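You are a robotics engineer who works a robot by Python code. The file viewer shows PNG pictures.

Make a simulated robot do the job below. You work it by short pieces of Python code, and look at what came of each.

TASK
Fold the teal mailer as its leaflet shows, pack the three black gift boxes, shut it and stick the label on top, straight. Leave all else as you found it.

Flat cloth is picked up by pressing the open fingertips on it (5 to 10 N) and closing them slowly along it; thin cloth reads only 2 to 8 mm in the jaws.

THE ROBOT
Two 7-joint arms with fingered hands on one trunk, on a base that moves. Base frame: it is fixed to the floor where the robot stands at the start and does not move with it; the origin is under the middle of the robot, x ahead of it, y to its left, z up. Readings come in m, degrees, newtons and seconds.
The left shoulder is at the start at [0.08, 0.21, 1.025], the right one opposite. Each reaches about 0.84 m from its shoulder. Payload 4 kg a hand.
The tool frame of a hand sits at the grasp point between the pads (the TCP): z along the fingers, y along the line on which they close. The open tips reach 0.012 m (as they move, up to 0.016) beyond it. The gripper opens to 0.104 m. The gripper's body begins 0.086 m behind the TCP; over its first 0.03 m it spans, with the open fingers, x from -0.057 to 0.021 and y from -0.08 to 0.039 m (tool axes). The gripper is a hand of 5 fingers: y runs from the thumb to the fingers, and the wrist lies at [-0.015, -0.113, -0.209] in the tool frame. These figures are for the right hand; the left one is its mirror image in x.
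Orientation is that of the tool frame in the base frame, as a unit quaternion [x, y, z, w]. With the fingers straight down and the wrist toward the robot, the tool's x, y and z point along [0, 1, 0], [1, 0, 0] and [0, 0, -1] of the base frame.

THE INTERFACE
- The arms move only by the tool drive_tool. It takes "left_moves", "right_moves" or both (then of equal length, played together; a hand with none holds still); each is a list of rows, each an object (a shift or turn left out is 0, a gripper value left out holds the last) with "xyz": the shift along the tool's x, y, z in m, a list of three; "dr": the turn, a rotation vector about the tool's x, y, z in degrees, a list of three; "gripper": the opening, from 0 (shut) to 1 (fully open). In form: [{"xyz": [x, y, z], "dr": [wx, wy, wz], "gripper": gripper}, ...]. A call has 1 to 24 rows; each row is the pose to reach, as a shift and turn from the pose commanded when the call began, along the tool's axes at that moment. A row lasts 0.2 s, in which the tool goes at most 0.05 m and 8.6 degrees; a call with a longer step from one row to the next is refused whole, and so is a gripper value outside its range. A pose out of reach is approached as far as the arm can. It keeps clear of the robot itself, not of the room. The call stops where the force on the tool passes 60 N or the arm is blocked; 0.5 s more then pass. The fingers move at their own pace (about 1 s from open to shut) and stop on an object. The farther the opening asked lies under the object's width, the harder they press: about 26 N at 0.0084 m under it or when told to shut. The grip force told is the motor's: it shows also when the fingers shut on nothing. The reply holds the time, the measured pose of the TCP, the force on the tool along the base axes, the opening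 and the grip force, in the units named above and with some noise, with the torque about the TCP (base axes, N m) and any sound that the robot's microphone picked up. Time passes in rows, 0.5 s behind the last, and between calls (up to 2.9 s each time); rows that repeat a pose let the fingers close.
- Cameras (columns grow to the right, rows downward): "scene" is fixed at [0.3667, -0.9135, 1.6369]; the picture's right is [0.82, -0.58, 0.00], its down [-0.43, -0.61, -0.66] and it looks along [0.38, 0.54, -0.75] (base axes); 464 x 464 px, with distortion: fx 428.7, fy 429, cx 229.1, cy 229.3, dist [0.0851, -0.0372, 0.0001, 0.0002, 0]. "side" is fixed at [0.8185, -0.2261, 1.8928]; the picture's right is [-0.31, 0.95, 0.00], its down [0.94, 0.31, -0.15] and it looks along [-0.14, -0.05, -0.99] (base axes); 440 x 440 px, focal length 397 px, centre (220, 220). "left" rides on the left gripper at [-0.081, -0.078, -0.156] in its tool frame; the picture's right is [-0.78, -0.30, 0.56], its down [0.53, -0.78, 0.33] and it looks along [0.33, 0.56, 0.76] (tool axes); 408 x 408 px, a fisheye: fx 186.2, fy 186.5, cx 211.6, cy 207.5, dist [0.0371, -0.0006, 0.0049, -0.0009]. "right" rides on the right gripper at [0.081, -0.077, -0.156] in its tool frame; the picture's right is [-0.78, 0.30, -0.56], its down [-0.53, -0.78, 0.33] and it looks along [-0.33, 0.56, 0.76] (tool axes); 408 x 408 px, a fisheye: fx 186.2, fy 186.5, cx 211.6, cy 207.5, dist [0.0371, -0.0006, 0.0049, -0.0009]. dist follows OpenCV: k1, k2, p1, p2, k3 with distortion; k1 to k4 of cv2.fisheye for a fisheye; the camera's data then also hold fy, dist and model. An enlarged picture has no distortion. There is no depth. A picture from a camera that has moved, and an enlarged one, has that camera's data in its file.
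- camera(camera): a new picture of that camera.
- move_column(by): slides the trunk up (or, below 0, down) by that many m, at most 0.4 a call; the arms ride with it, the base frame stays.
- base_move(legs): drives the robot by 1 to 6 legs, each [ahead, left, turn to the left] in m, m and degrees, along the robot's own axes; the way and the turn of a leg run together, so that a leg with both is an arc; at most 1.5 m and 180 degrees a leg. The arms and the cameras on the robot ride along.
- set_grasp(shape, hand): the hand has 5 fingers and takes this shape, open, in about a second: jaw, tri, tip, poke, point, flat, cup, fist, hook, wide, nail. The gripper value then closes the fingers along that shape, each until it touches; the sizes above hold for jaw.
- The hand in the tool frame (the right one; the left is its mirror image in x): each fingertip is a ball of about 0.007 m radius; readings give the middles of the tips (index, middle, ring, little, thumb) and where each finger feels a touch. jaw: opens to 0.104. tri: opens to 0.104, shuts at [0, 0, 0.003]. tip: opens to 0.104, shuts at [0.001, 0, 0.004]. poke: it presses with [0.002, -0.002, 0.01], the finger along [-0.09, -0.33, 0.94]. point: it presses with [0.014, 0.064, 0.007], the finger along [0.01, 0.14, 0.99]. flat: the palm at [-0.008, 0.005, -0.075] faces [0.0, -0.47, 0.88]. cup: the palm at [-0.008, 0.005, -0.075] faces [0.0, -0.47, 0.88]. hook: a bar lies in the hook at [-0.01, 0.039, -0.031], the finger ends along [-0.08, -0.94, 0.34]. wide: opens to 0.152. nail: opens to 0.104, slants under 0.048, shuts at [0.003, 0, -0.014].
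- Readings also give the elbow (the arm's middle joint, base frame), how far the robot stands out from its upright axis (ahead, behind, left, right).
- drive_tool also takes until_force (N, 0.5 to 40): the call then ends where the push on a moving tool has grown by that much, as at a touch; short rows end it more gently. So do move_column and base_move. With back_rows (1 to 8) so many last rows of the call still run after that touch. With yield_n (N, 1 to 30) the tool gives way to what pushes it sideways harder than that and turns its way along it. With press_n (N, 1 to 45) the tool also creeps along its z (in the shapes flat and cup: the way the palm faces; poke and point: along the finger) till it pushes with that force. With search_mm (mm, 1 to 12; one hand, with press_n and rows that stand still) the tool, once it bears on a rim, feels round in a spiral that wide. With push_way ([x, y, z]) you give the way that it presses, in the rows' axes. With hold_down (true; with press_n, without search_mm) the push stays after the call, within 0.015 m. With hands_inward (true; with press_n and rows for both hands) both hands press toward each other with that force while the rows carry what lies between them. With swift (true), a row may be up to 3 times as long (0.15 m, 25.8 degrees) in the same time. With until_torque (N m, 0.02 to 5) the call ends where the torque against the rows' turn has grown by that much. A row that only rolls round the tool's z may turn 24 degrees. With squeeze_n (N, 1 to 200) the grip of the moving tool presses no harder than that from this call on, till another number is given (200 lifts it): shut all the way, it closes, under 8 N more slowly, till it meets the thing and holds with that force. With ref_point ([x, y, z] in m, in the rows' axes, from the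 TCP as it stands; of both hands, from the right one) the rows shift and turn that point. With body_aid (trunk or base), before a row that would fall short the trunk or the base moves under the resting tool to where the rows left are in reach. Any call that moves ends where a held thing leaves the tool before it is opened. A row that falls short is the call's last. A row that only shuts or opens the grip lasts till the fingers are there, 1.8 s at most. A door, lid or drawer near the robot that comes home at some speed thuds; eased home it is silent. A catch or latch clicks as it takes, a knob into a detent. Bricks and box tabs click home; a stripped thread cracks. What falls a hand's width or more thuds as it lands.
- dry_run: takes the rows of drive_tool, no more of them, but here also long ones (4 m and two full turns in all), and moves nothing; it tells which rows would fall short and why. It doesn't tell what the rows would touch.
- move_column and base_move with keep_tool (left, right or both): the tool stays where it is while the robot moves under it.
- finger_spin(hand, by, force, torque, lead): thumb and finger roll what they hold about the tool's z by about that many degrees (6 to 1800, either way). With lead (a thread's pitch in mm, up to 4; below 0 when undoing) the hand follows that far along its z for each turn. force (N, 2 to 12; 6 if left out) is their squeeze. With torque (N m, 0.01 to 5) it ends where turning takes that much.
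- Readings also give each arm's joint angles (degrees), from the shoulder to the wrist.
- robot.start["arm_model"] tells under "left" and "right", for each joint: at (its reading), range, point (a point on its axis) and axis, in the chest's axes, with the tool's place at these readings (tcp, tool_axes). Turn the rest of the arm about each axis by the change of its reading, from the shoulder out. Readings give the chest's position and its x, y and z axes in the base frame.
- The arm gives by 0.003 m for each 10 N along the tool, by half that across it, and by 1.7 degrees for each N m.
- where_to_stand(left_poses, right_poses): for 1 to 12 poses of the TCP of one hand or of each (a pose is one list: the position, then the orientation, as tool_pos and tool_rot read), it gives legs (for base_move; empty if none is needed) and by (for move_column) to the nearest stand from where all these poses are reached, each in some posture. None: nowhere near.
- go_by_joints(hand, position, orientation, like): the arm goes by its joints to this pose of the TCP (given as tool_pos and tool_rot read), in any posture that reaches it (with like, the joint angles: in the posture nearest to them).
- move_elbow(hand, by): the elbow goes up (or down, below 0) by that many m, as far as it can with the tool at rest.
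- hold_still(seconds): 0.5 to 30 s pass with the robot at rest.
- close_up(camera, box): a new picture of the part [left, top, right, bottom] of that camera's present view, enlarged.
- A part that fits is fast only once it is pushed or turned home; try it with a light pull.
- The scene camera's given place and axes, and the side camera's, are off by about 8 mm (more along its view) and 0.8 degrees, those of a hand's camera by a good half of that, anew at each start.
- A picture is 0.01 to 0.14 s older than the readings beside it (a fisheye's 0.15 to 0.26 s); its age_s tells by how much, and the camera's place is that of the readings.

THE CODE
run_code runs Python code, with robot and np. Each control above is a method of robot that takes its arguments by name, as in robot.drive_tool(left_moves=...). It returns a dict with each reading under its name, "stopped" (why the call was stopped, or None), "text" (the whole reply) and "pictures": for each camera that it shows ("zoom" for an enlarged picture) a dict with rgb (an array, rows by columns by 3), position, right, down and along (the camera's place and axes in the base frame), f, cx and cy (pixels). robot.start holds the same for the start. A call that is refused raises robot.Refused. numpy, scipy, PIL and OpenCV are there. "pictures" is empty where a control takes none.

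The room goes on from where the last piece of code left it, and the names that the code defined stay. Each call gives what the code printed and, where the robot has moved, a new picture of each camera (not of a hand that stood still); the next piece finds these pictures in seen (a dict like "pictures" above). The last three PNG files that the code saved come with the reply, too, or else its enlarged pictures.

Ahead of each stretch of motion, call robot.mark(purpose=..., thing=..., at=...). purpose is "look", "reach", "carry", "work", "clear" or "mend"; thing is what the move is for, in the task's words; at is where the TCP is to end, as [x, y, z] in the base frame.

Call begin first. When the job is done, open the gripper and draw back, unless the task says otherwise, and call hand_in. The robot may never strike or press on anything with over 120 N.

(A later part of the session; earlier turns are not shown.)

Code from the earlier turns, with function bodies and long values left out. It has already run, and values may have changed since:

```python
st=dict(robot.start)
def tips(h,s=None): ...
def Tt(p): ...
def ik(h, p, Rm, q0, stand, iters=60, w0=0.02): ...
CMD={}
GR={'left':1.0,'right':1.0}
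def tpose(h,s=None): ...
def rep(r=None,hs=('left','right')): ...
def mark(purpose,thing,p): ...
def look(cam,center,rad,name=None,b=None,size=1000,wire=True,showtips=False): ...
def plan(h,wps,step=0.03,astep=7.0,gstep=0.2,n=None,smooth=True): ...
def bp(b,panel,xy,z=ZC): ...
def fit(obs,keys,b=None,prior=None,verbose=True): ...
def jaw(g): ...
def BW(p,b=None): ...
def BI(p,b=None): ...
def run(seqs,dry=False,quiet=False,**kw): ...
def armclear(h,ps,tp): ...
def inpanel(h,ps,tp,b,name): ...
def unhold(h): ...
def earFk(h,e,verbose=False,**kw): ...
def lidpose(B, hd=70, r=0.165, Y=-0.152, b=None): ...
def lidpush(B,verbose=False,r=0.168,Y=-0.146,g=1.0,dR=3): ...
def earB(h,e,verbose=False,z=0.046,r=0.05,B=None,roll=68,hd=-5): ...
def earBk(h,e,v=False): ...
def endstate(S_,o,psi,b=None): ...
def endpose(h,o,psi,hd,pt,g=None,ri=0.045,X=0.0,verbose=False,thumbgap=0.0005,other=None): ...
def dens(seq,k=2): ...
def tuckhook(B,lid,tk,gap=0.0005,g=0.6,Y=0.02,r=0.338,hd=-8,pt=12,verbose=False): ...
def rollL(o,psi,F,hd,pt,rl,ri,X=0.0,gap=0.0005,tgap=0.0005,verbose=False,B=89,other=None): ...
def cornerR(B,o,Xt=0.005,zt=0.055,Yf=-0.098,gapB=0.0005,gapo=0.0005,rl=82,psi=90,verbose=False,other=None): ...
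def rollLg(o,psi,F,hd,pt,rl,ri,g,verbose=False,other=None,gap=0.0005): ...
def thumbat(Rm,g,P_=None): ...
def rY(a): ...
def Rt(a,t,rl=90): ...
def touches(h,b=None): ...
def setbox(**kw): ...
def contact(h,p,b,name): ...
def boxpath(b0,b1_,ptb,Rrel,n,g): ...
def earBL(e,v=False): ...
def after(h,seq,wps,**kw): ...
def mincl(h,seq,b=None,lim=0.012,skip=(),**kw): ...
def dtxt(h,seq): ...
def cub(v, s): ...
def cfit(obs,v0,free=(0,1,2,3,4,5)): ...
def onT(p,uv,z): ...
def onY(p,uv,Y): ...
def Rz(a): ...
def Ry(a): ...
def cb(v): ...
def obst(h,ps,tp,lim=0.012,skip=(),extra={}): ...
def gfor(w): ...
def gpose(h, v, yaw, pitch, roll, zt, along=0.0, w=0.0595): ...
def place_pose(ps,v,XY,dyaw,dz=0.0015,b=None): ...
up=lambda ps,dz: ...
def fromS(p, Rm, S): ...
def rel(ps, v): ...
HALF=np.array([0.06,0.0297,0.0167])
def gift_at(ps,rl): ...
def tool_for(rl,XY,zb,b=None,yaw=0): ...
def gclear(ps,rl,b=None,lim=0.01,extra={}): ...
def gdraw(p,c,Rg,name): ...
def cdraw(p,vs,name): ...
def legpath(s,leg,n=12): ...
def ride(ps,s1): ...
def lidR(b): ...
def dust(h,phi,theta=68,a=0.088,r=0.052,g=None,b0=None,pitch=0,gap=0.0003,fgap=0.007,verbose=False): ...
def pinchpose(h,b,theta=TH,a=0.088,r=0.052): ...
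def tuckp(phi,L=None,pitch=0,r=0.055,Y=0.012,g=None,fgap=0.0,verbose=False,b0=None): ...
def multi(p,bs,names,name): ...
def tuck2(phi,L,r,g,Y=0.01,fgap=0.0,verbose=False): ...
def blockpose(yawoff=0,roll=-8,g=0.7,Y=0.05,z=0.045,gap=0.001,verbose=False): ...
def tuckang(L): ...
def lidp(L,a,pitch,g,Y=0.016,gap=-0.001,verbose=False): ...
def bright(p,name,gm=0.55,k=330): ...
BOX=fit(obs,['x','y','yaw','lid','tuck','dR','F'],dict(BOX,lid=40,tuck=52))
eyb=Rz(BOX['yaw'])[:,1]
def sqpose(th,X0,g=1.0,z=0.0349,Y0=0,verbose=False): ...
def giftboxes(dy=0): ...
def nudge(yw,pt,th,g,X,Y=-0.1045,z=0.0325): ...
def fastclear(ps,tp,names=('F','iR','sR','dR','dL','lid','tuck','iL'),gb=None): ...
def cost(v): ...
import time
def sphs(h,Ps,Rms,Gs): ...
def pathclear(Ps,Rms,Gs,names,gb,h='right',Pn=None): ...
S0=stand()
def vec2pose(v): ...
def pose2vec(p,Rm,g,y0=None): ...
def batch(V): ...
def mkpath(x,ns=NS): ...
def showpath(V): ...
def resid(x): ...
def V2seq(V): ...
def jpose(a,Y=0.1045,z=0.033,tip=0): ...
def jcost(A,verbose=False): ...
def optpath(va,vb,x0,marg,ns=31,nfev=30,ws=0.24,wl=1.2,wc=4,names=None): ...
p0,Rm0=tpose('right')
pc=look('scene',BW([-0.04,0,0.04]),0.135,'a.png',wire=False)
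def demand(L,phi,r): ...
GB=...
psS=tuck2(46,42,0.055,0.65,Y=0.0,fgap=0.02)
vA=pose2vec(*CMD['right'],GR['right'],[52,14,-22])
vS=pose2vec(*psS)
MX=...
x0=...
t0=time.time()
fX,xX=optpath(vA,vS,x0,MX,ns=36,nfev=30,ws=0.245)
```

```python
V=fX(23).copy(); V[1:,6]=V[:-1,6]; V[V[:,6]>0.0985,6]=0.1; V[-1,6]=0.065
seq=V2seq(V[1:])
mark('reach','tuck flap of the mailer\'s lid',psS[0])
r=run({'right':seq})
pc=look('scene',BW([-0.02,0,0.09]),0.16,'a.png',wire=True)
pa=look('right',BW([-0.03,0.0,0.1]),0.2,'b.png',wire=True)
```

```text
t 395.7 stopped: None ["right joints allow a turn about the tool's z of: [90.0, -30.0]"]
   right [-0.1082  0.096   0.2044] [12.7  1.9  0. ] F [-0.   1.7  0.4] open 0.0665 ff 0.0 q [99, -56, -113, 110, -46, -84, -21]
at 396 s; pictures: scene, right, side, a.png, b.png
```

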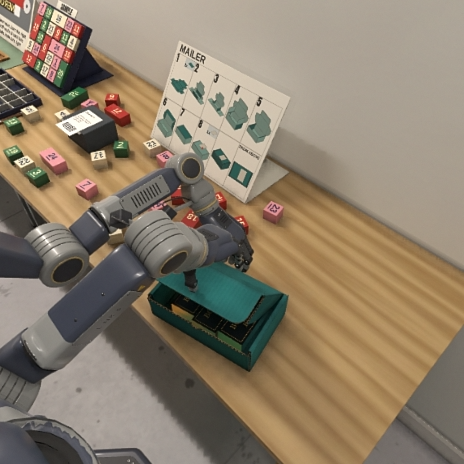

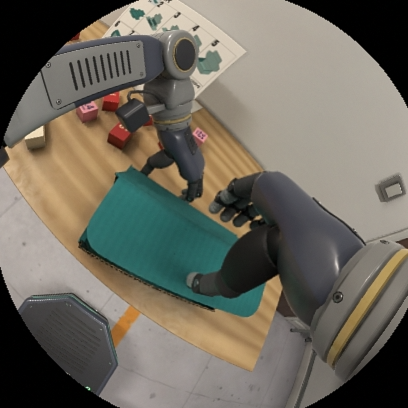

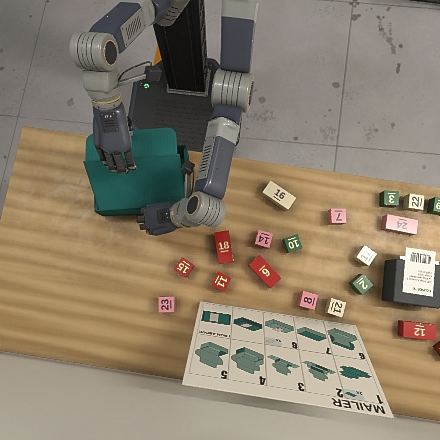

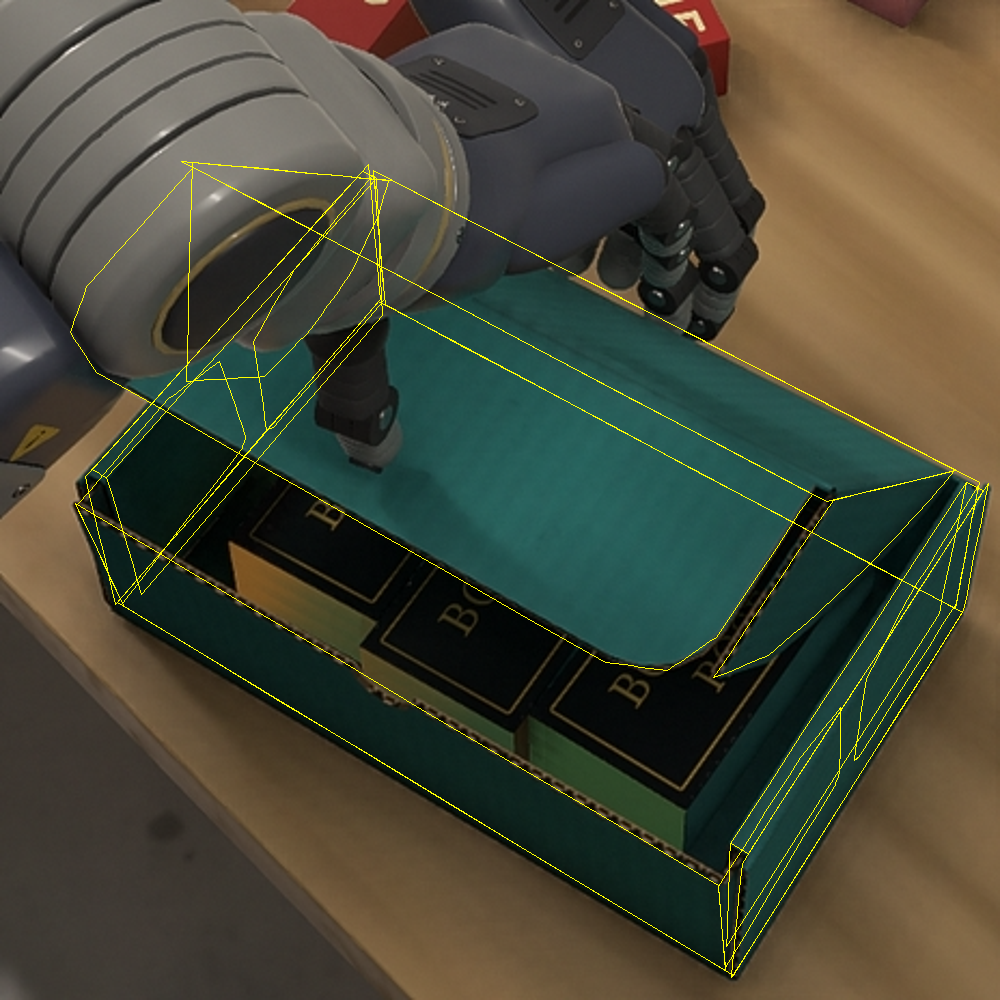

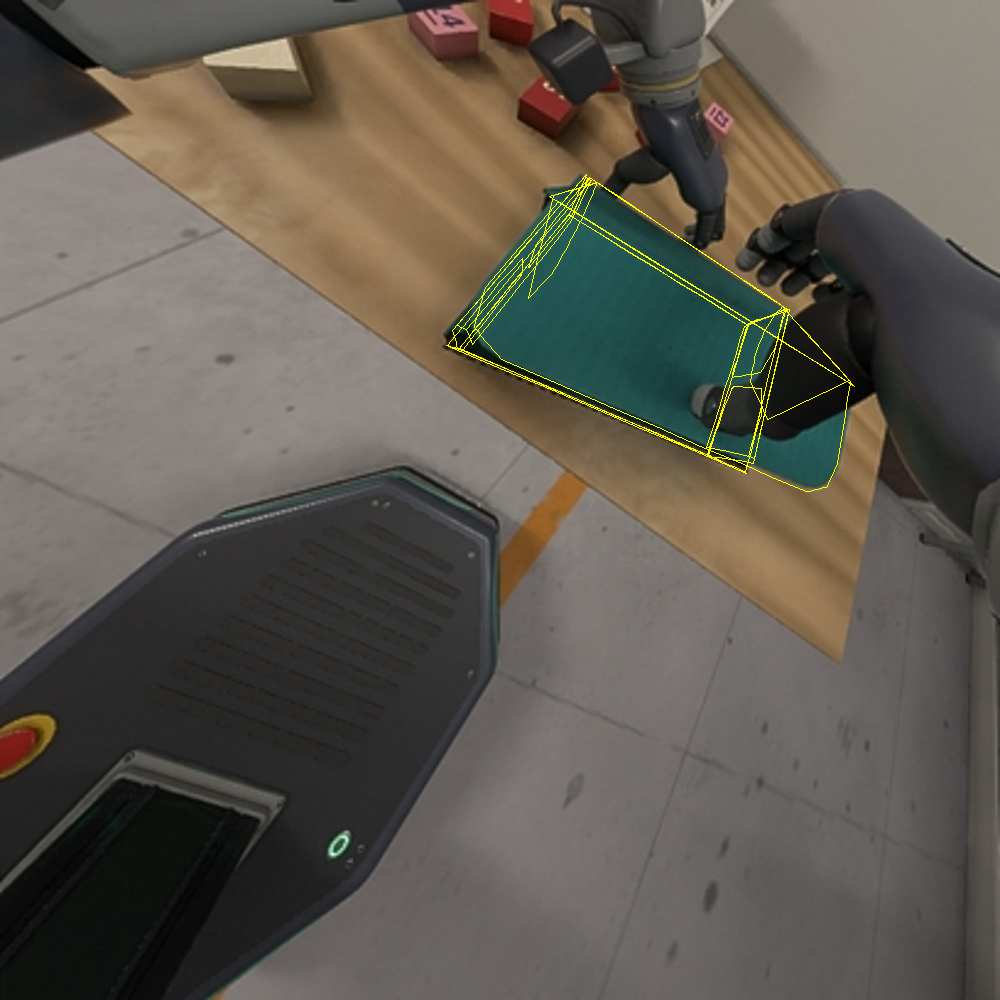

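```python
print('JAS FL',np.round(BI(onT(pc,(229,541),0.035)),4),'ROSE FR',np.round(BI(onT(pc,(686,808),0.035)),4))
KEY=[(52,43,0.055,0.019),(62,47,0.055,0.015),(74,50,0.055,0.01),(88,52,0.055,0.006),(100,54,0.054,0.002),(109,56,0.053,-0.001),(109,62,0.05,-0.001),(106,68,0.042,-0.001),(101,73,0.036,-0.001),(97,77,0.031,-0.001)]
KP=[tuck2(phi,L,r_,0.65,Y=0.0,fgap=fg) for phi,L,r_,fg in KEY]
s1=plan('right',KP[:6],step=0.012,astep=4); s2=after('right',s1,KP[6:],step=0.005,astep=3)
print(len(s1),len(s2)); print(dtxt('right',s1+s2))
print(np.round(Tt(st['right_elbow']),3))
q=st['right_joint angles']
for w in KP:
    q,err,el,mg=ik('right',w[0],w[1],q,S0,w0=0.002); print(np.round(q).astype(int),round(err,4),np.round(el,2),round(mg))
```

```text
JAS FL [-0.0518  0.0897  0.035 ] ROSE FR [-0.0517 -0.089   0.035 ]
9 7
every row is in reach
[-0.472  0.121  0.251]
[  96  -52 -110  113  -42  -79  -21] 0.0 [-0.49  0.12  0.24] 11
[  86  -44 -103  118  -35  -70  -17] 0.0 [-0.53  0.08  0.21] 21
[ 78 -37 -96 118 -30 -62 -12] 0.0 [-0.55  0.05  0.19] 29
[ 74 -33 -92 117 -28 -57  -9] 0.0 [-0.55  0.03  0.18] 30
[ 78 -34 -94 113 -28 -58 -10] 0.0 [-0.54  0.04  0.18] 29
[ 83 -36 -96 110 -28 -60 -12] 0.0 [-0.53  0.05  0.18] 24
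[ 77 -32 -91 111 -26 -55  -8] 0.0 [-0.55  0.03  0.17] 30
[ 75 -31 -90 110 -26 -54  -7] 0.0 [-0.55  0.03  0.17] 32
[ 73 -30 -88 110 -26 -53  -6] 0.0 [-0.55  0.02  0.17] 34
[ 71 -29 -87 110 -26 -53  -5] 0.0 [-0.55  0.01  0.17] 36
at 396 s; pictures: scene, side
```

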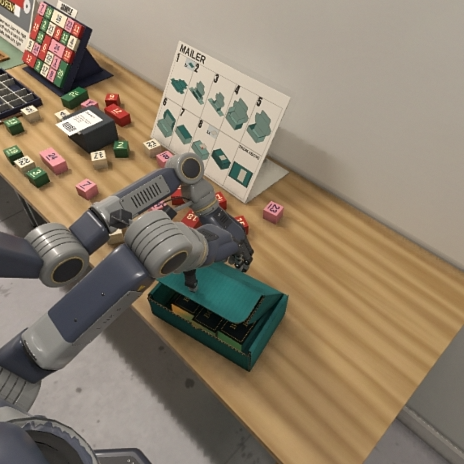

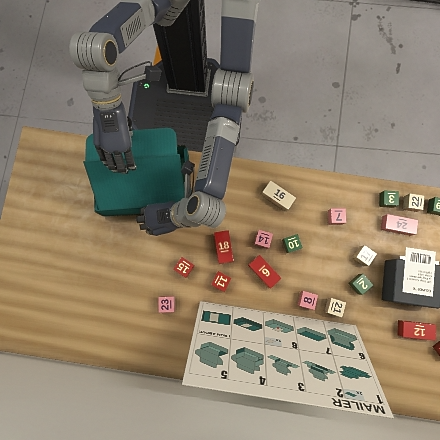

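```python
s1=plan('right',KP[:6],step=0.008,astep=3)
mark('work','tuck flap and lid of the mailer',KP[-1][0])
r=run({'right':s1+[s1[-1]]})
rep(r,hs=('left',))
b1=dict(BOX,lid=56,tuck=104)
pc=look('scene',BW([-0.03,-0.03,0.09]),0.14,'a.png',b=b1,wire=True)
pa=look('right',BW([-0.05,0.02,0.1]),0.15,'b.png',b=b1,wire=True)
```

```text
t 398.8 stopped: None ['left_touch: [[-0.0114, 0.0432, 0.0042], -, -, -, -]', 'right_touch: [-, -, -, -, [0.0001, -0.0371, 0.0062]]', "right joints allow a turn about the tool's z of: [110.0, -40.0]"]
   right [-0.1015  0.0962  0.1261] [12.8 14.   0.2] F [-2.6 -1.3  1.6] open 0.0675 ff 0.0 q [82, -34, -97, 111, -29, -61, -9]
t 398.8 stopped: None ['left_touch: [[-0.0114, 0.0432, 0.0042], -, -, -, -]', 'right_touch: [-, -, -, -, [0.0001, -0.0371, 0.0062]]', "right joints allow a turn about the tool's z of: [110.0, -40.0]"]
   left [0.0029 0.1726 0.0467] [-74.    0.   -7.7] F [ 1.9  2.  -0.2] open 0.0696 ff 0.1 q [0, 48, -7, 46, 43, -87, -68]
at 399 s; pictures: scene, right, side, a.png, b.png
```

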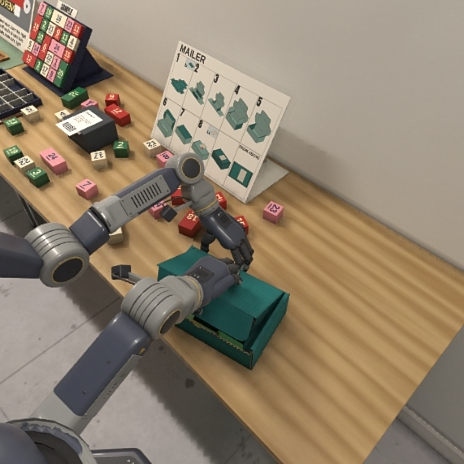

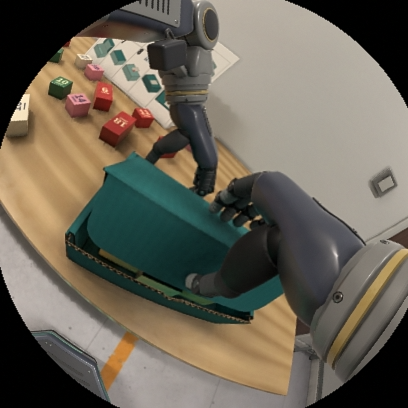

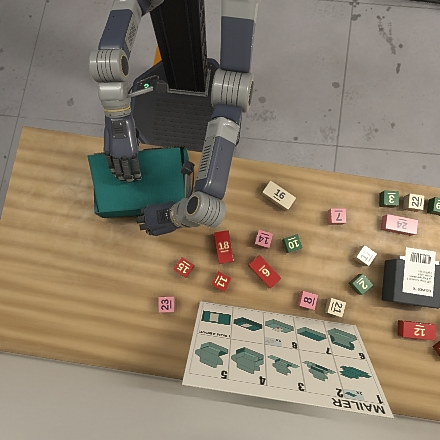

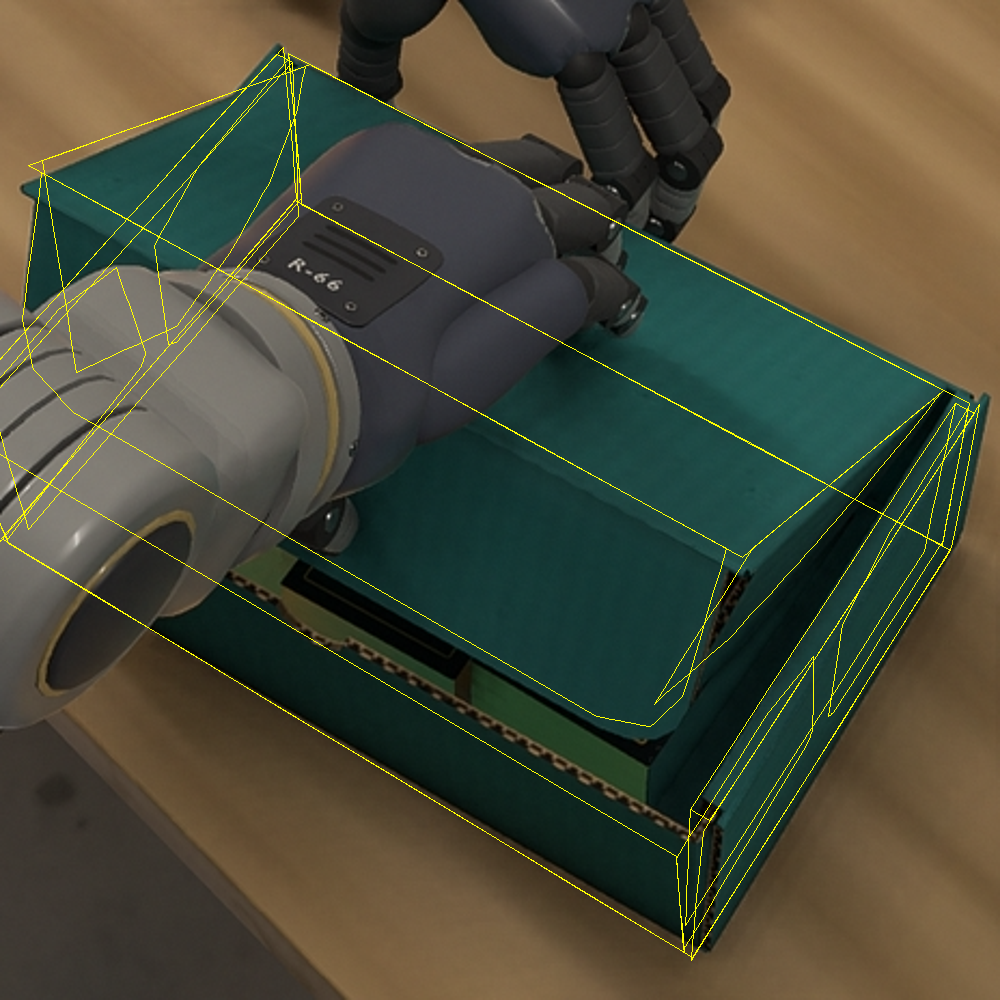

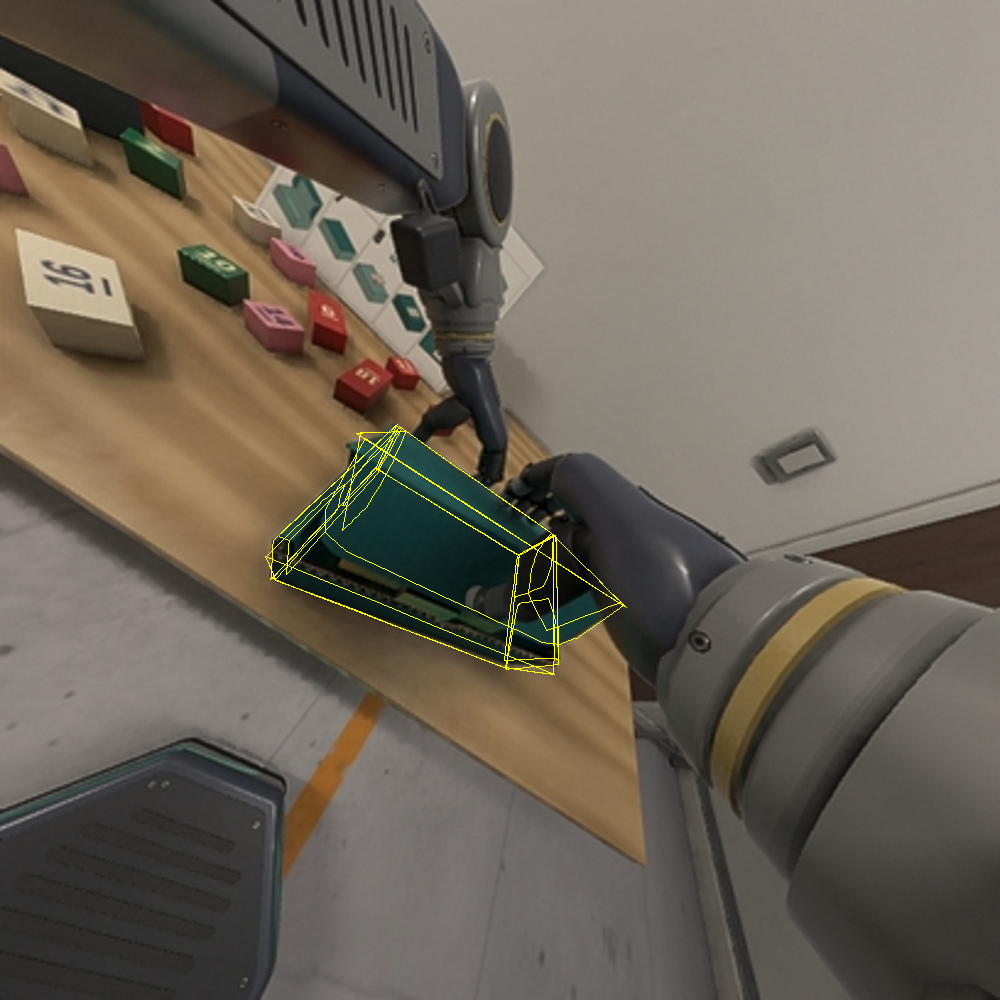

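```python
pz=look('scene',BW([-0.06,-0.09,0.07]),0.085,'a.png',wire=False); bright(pz,'a.png')
pw=look('right',BW([-0.06,0.08,0.09]),0.07,'b.png',wire=False); bright(pw,'b.png')
pv=look('side',BW([0,0,0.08]),0.16,'c.png',wire=False); bright(pv,'c.png')
```

```text
at 399 s; pictures: a.png, b.png, c.png
```

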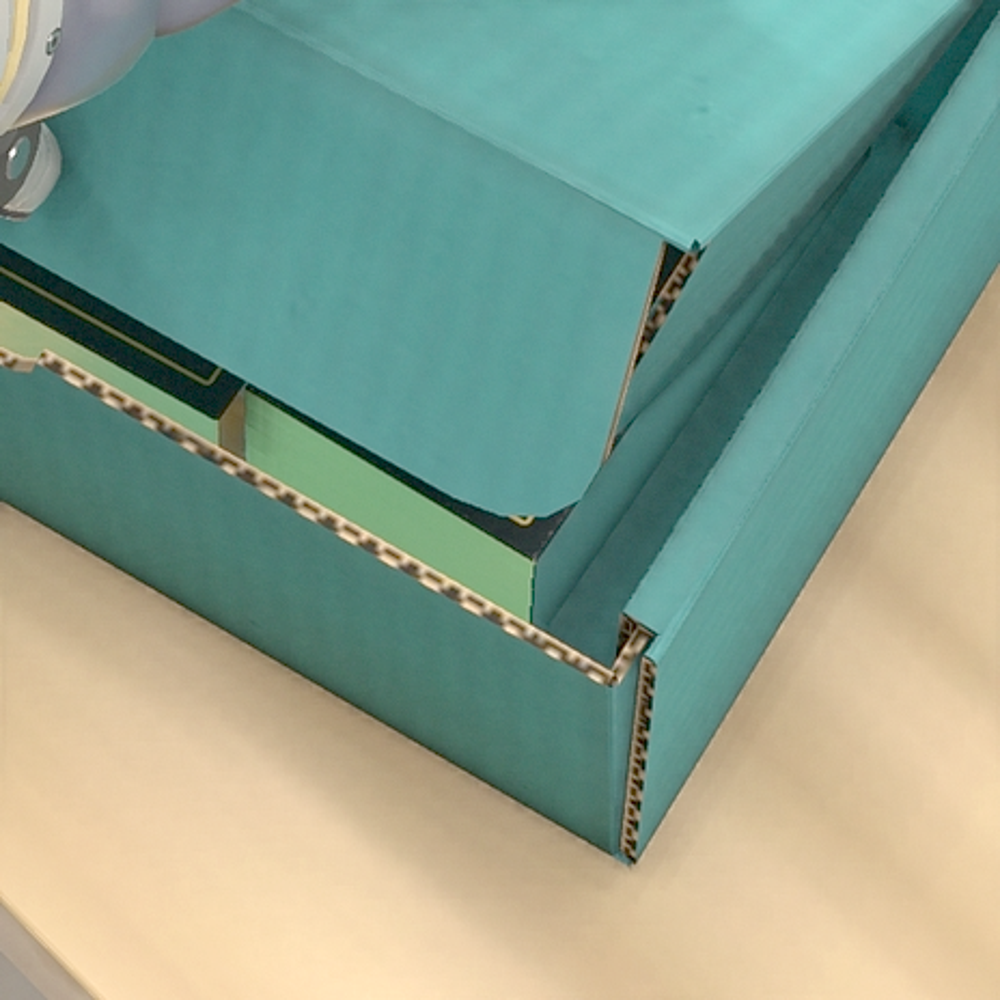

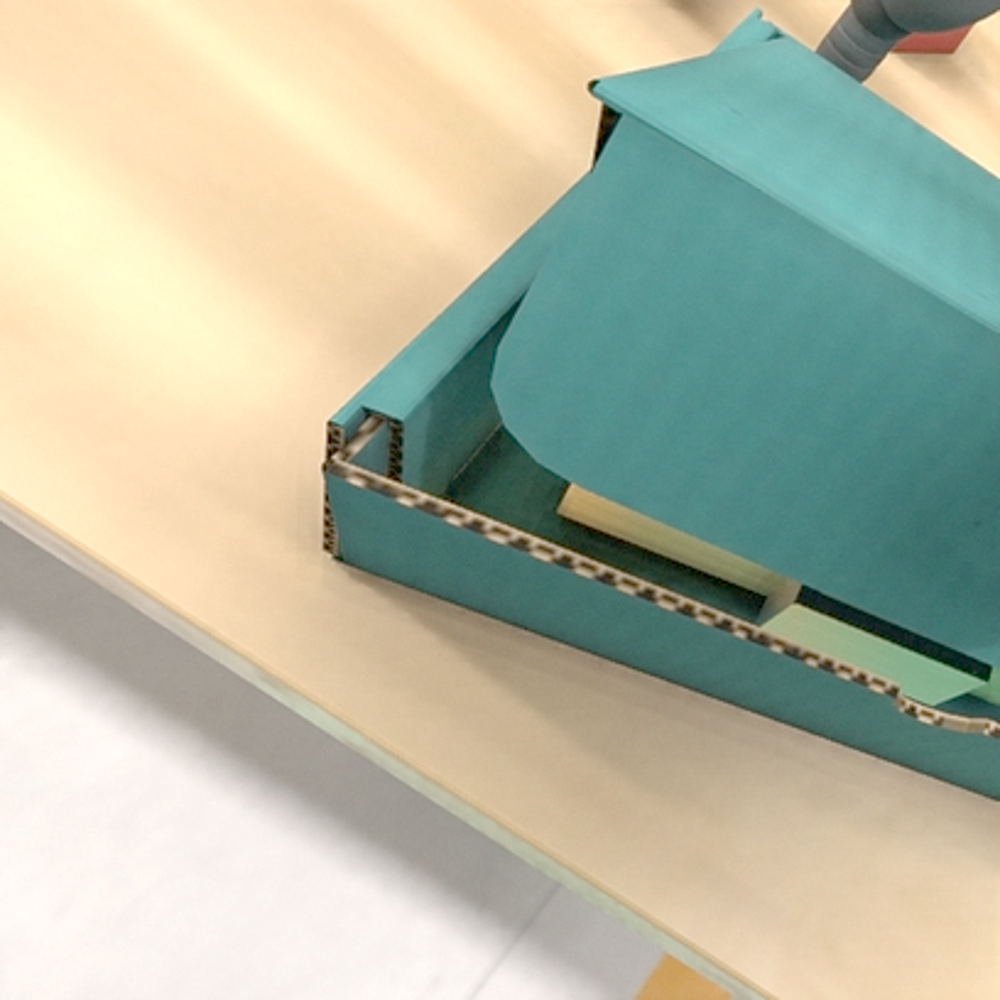

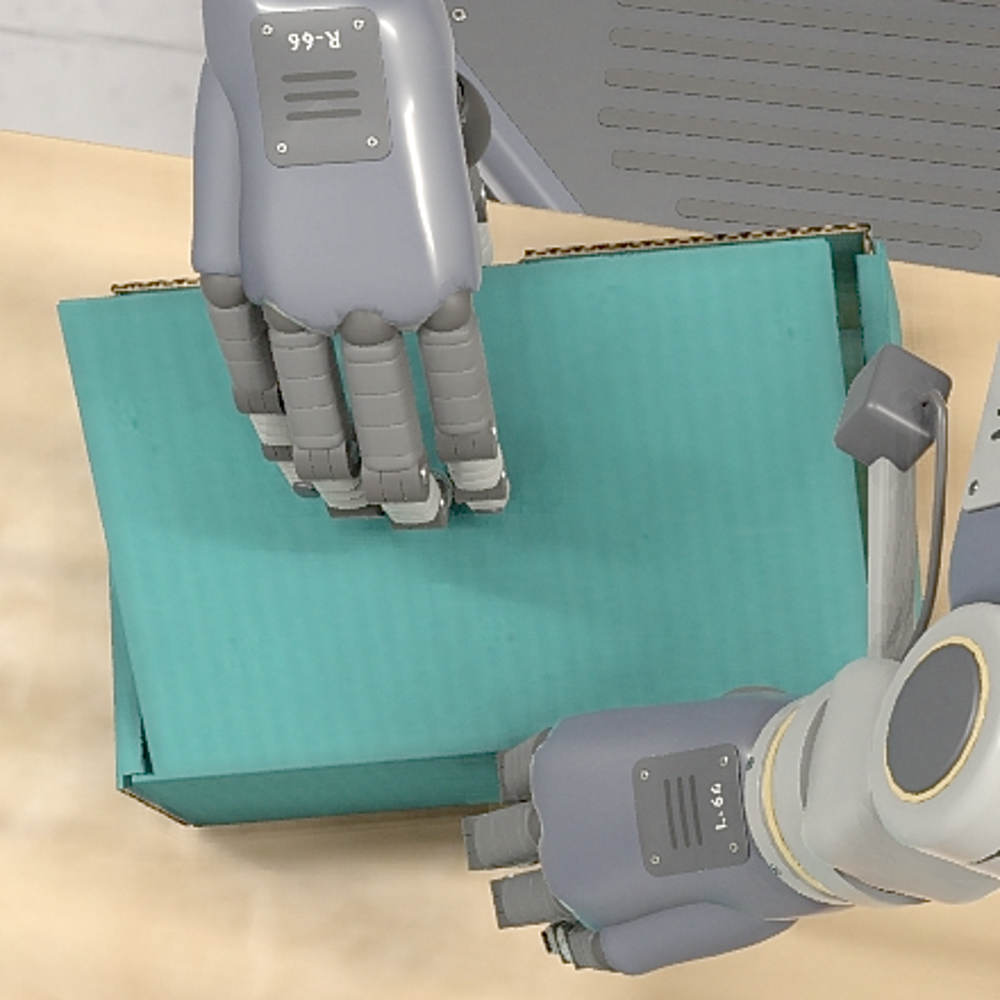

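```python
obs=[(pz,(630,864),'oR',(-0.0775,-0.1225)),(pz,(614,681),'F',(-0.1535,-0.1197)),(pz,(700,248),'lid',(0.3035,-0.1115)),(pz,(548,516),'tuck',(0.369,-0.101)),(pz,(468,503),'tuck',(0.3755,-0.086)),
(pc,(990,397),'oR',(0.0775,-0.201)),(pc,(22,188),'lid',(0.3035,0.1115)),(pc,(280,46),'oL',(0.0775,0.201)),
(pv,(60,301),'lid',(0.3035,-0.1115)),(pv,(826,239),'lid',(0.3035,0.1115)),(pv,(868,228),'F',(-0.1535,0.1197)),(pv,(112,290),'F',(-0.1535,-0.1197)),(pv,(118,788),'oR',(0.0775,-0.201)),(pv,(193,825),'oR',(0.0775,-0.1225)),
(pw,(332,462),'F',(-0.1535,0.1197)),(pw,(592,88),'lid',(0.3035,0.1115)),(pw,(503,425),'tuck',(0.369,0.101))]
b1=fit(obs,['x','y','yaw','F','lid','tuck'],b=dict(BOX,lid=58,tuck=104))
def bi(p,b): return (np.array(p)-[b['x'],b['y'],0])@Rz(b['yaw'])
print('tip',np.round(bi(bp(b1,'tuck',(0.3755,0)),b1),4),'wall top',np.round(bi(bp(b1,'F',(-0.1535,0)),b1),4),'thumb',np.round(bi(Tt(tips('right')[4]),b1),4))
print(np.round(inpanel('right',tpose('right'),jaw(0.65),b1,'tuck')[4],4),np.round(inpanel('right',tpose('right'),jaw(0.65),b1,'lid')[:2],4))
```

```text
{'x': (-0.0709, 0.5), 'y': (0.1047, 0.3), 'yaw': (13.631, 0.1), 'F': (85.5566, 0.6), 'lid': (58.6722, 0.3), 'tuck': (102.6761, 0.9)}
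res mm [1.  0.4 0.9 0.5 1.1 1.7 1.6 0.6 1.5 1.4 0.5 0.4 1.7 0.5 0.7 1.6 1.1]
tip [-0.0738 -0.      0.088 ] wall top [-0.0825  0.      0.0775] thumb [-0.0719 -0.0003  0.1136]
[ 0.3504 -0.0004 -0.0055] [[ 0.2404  0.0044 -0.0101]
 [ 0.2401 -0.0126 -0.0095]]
at 399 s; pictures: none, as the robot has not moved
```

```python
for k_ in ('x','y','yaw','F'): BOX[k_]=b1[k_]
exb=Rz(BOX['yaw'])@np.array([1,0,0.]); eyb=Rz(BOX['yaw'])@np.array([0,1,0.])
KEY=[(108,62,0.046,-0.001),(106,68,0.041,-0.001),(102,73,0.036,-0.001),(98,77,0.032,-0.001)]
KP=[tuck2(phi,L,r_,0.65,Y=0.0,fgap=fg,verbose=True) for phi,L,r_,fg in KEY]
print(np.round(BI(tpose('right')[0]),4))
s2=plan('right',KP,step=0.0035,astep=2); print(len(s2))
r=run({'right':s2+[s2[-1]]*2},until_force=14)
b1=dict(BOX,lid=77,tuck=93)
pz=look('scene',BW([-0.03,-0.06,0.07]),0.11,'a.png',b=b1,wire=True)
pw=look('right',BW([-0.06,0.05,0.08]),0.09,'b.png',wire=False); bright(pw,'b.png')
```

```text
pitch 13.7 108 62 g 0.65 ('thbT', 'tuck', 0) TCP [-0.031 -0.     0.117] idx a 0.081 {'idx2:lid': 5, 'idxT:lid': 0, 'mid2:lid': 6, 'midT:lid': -1, 'rngT:lid': 3} {}
pitch 15.6 106 68 g 0.65 ('thbT', 'tuck', 0) TCP [-0.035  0.     0.108] idx a 0.080 {'idx2:lid': 5, 'idxT:lid': 0, 'mid2:lid': 6, 'midT:lid': -1, 'rngT:lid': 3} {}
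pitch 16.6 102 73 g 0.65 ('thbT', 'tuck', 0) TCP [-0.038  0.     0.101] idx a 0.080 {'thbT:F': 3, 'idx2:lid': 5, 'idxT:lid': 0, 'mid2:lid': 6, 'midT:lid': -1, 'rngT:lid': 3} {}
pitch 17.3 98 77 g 0.65 ('thbT', 'tuck', 0) TCP [-0.041  0.     0.096] idx a 0.081 {'thb2:F': 1, 'thbT:F': -4, 'idx2:lid': 5, 'idxT:lid': 0, 'mid2:lid': 6, 'midT:lid': -1, 'rngT:lid': 3} {}
[-0.0317 -0.001   0.1261]
10
t 401.4 stopped: None ['left_touch: [[-0.0107, 0.0428, 0.0041], -, -, -, -]', 'right_touch: [[0.0058, 0.0378, 0.0097], [-0.0113, 0.0426, 0.0126], -, -, [-0.0001, -0.0364, 0.0057]]', "right joints allow a turn about the tool's z of: [10.0, -60.0]"]
   right [-0.1104  0.094   0.098 ] [13.9 17.6  0.1] F [-2.2  0.3  3.6] open 0.07 ff 5.2 q [68, -28, -85, 111, -24, -52, -5]
at 401 s; pictures: scene, right, side, a.png, b.png
```

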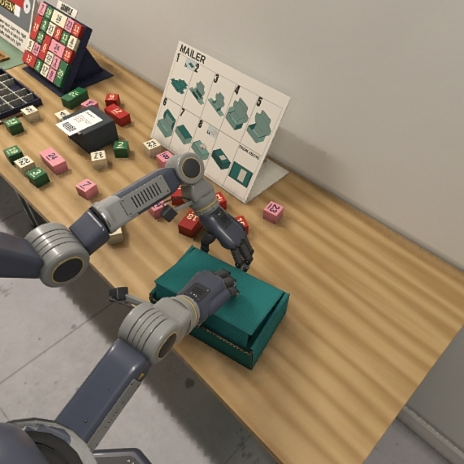

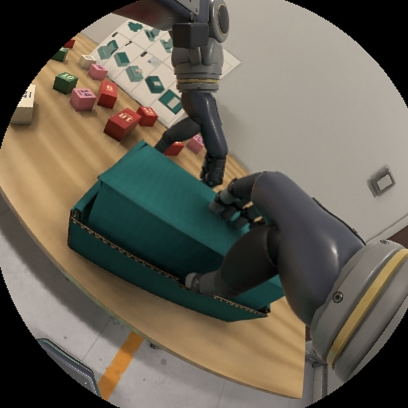

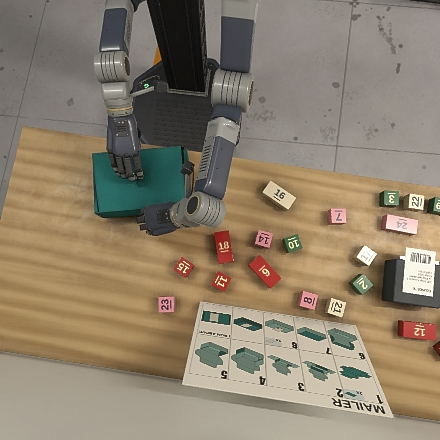

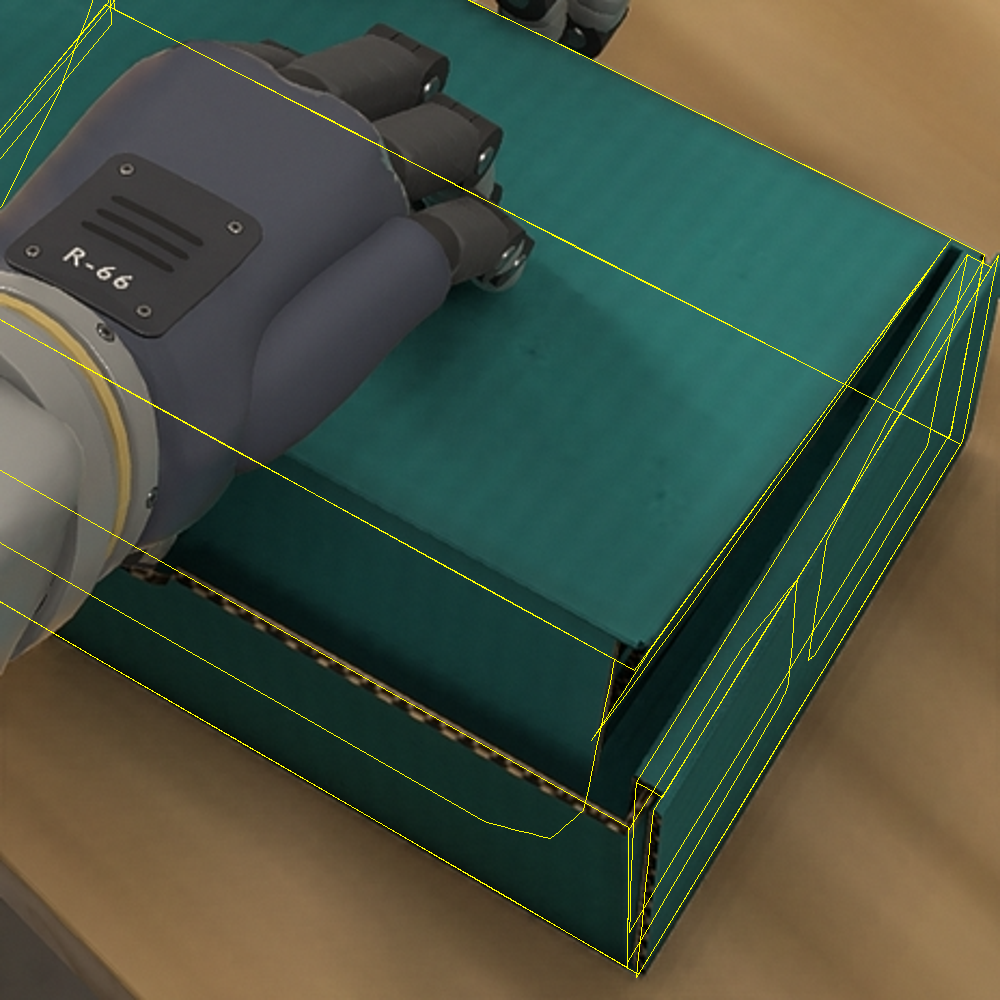

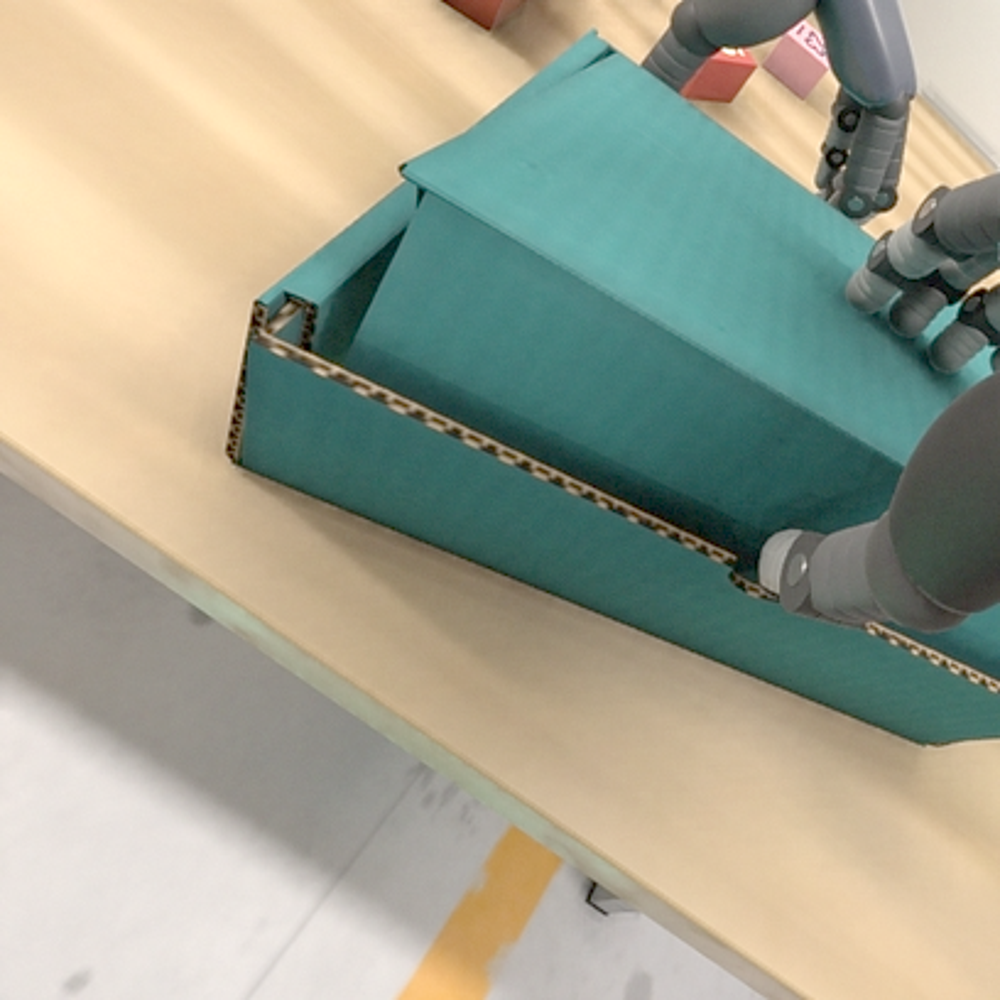

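```python
b1=fit([(pz,(645,647),'lid',(0.3035,-0.1115)),(pw,(403,170),'lid',(0.3035,0.1115)),(pz,(628,832),'F',(-0.1535,-0.1197)),(pw,(257,333),'F',(-0.1535,0.1197))],['lid','F'],b=dict(BOX,lid=75,tuck=95))
KP=[lidp(L,0.081,pt,0.65,Y=0.006,verbose=True) for L,pt in [(78,12),(80,5),(83,-1),(87,-4),(90,-5),(93,-5)]]
s3=plan('right',KP,step=0.004,astep=3); print(len(s3),dtxt('right',s3))
```

```text
{'lid': (73.8151, 0.4), 'F': (85.2383, 0.6)}
res mm [1.  2.5 0.5 2. ]
78 ('midT', 'lid', 0) [-0.042  0.     0.098] {'thb2:F': 8, 'thbT:F': 1, 'thb2:tuck': 6, 'thbT:tuck': 3}
80 ('midT', 'lid', 0) [-0.043  0.     0.1  ] {'thbT:F': 9, 'thb2:tuck': 7, 'thbT:tuck': 5}
83 ('midT', 'lid', 0) [-0.044  0.     0.101] {'thb2:tuck': 9, 'thbT:tuck': 6}
87 ('midT', 'lid', 0) [-0.044  0.     0.097] {'thbT:tuck': 9}
90 ('midT', 'lid', 0) [-0.045  0.     0.094] {'thbT:F': 9}
93 ('midT', 'lid', 0) [-0.045 -0.     0.089] {'thbT:F': 6}
10 every row is in reach
at 401 s; pictures: scene, side
```

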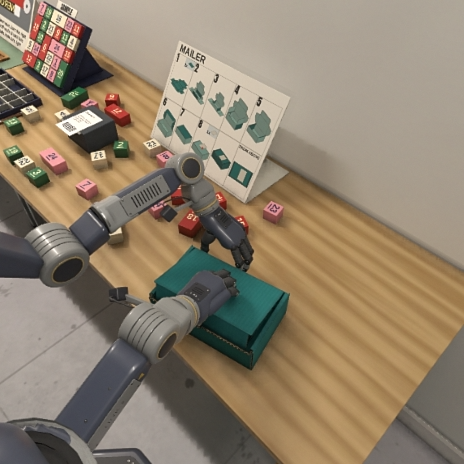

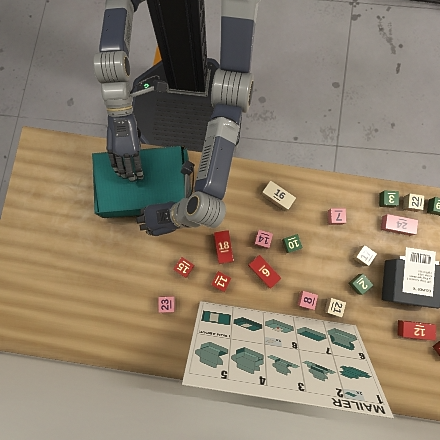

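```python
mark('work','lid of the mailer',KP[-1][0])
r=run({'right':s3+[s3[-1]]*2},until_force=12)
b1=dict(BOX,lid=90,tuck=88)
pz=look('scene',BW([-0.02,-0.04,0.06]),0.13,'a.png',wire=False); bright(pz,'a.png')
pw=look('right',BW([-0.06,0.05,0.07]),0.09,'b.png',wire=False); bright(pw,'b.png')
pv=look('side',BW([0,0,0.08]),0.16,'c.png',wire=False); bright(pv,'c.png')
```

```text
t 403.8 stopped: stopped in row 10 (right hand): the held thing left the tool; the commanded pose is now the measured one ['left_touch: [[-0.0114, 0.0429, 0.005], -, -, -, -]', "right joints allow a turn about the tool's z of: [90.0, -30.0]", 'stopped in row 10 (right hand): the held thing left the tool; the commanded pose is now the measured one']
   right [-0.1126  0.0942  0.0993] [14.  -2.9  0.3] F [-0.  -0.7  1. ] open 0.0659 ff 0.0 q [95, -42, -103, 103, -34, -76, -16]
at 404 s; pictures: scene, right, side, a.png, b.png, c.png
```

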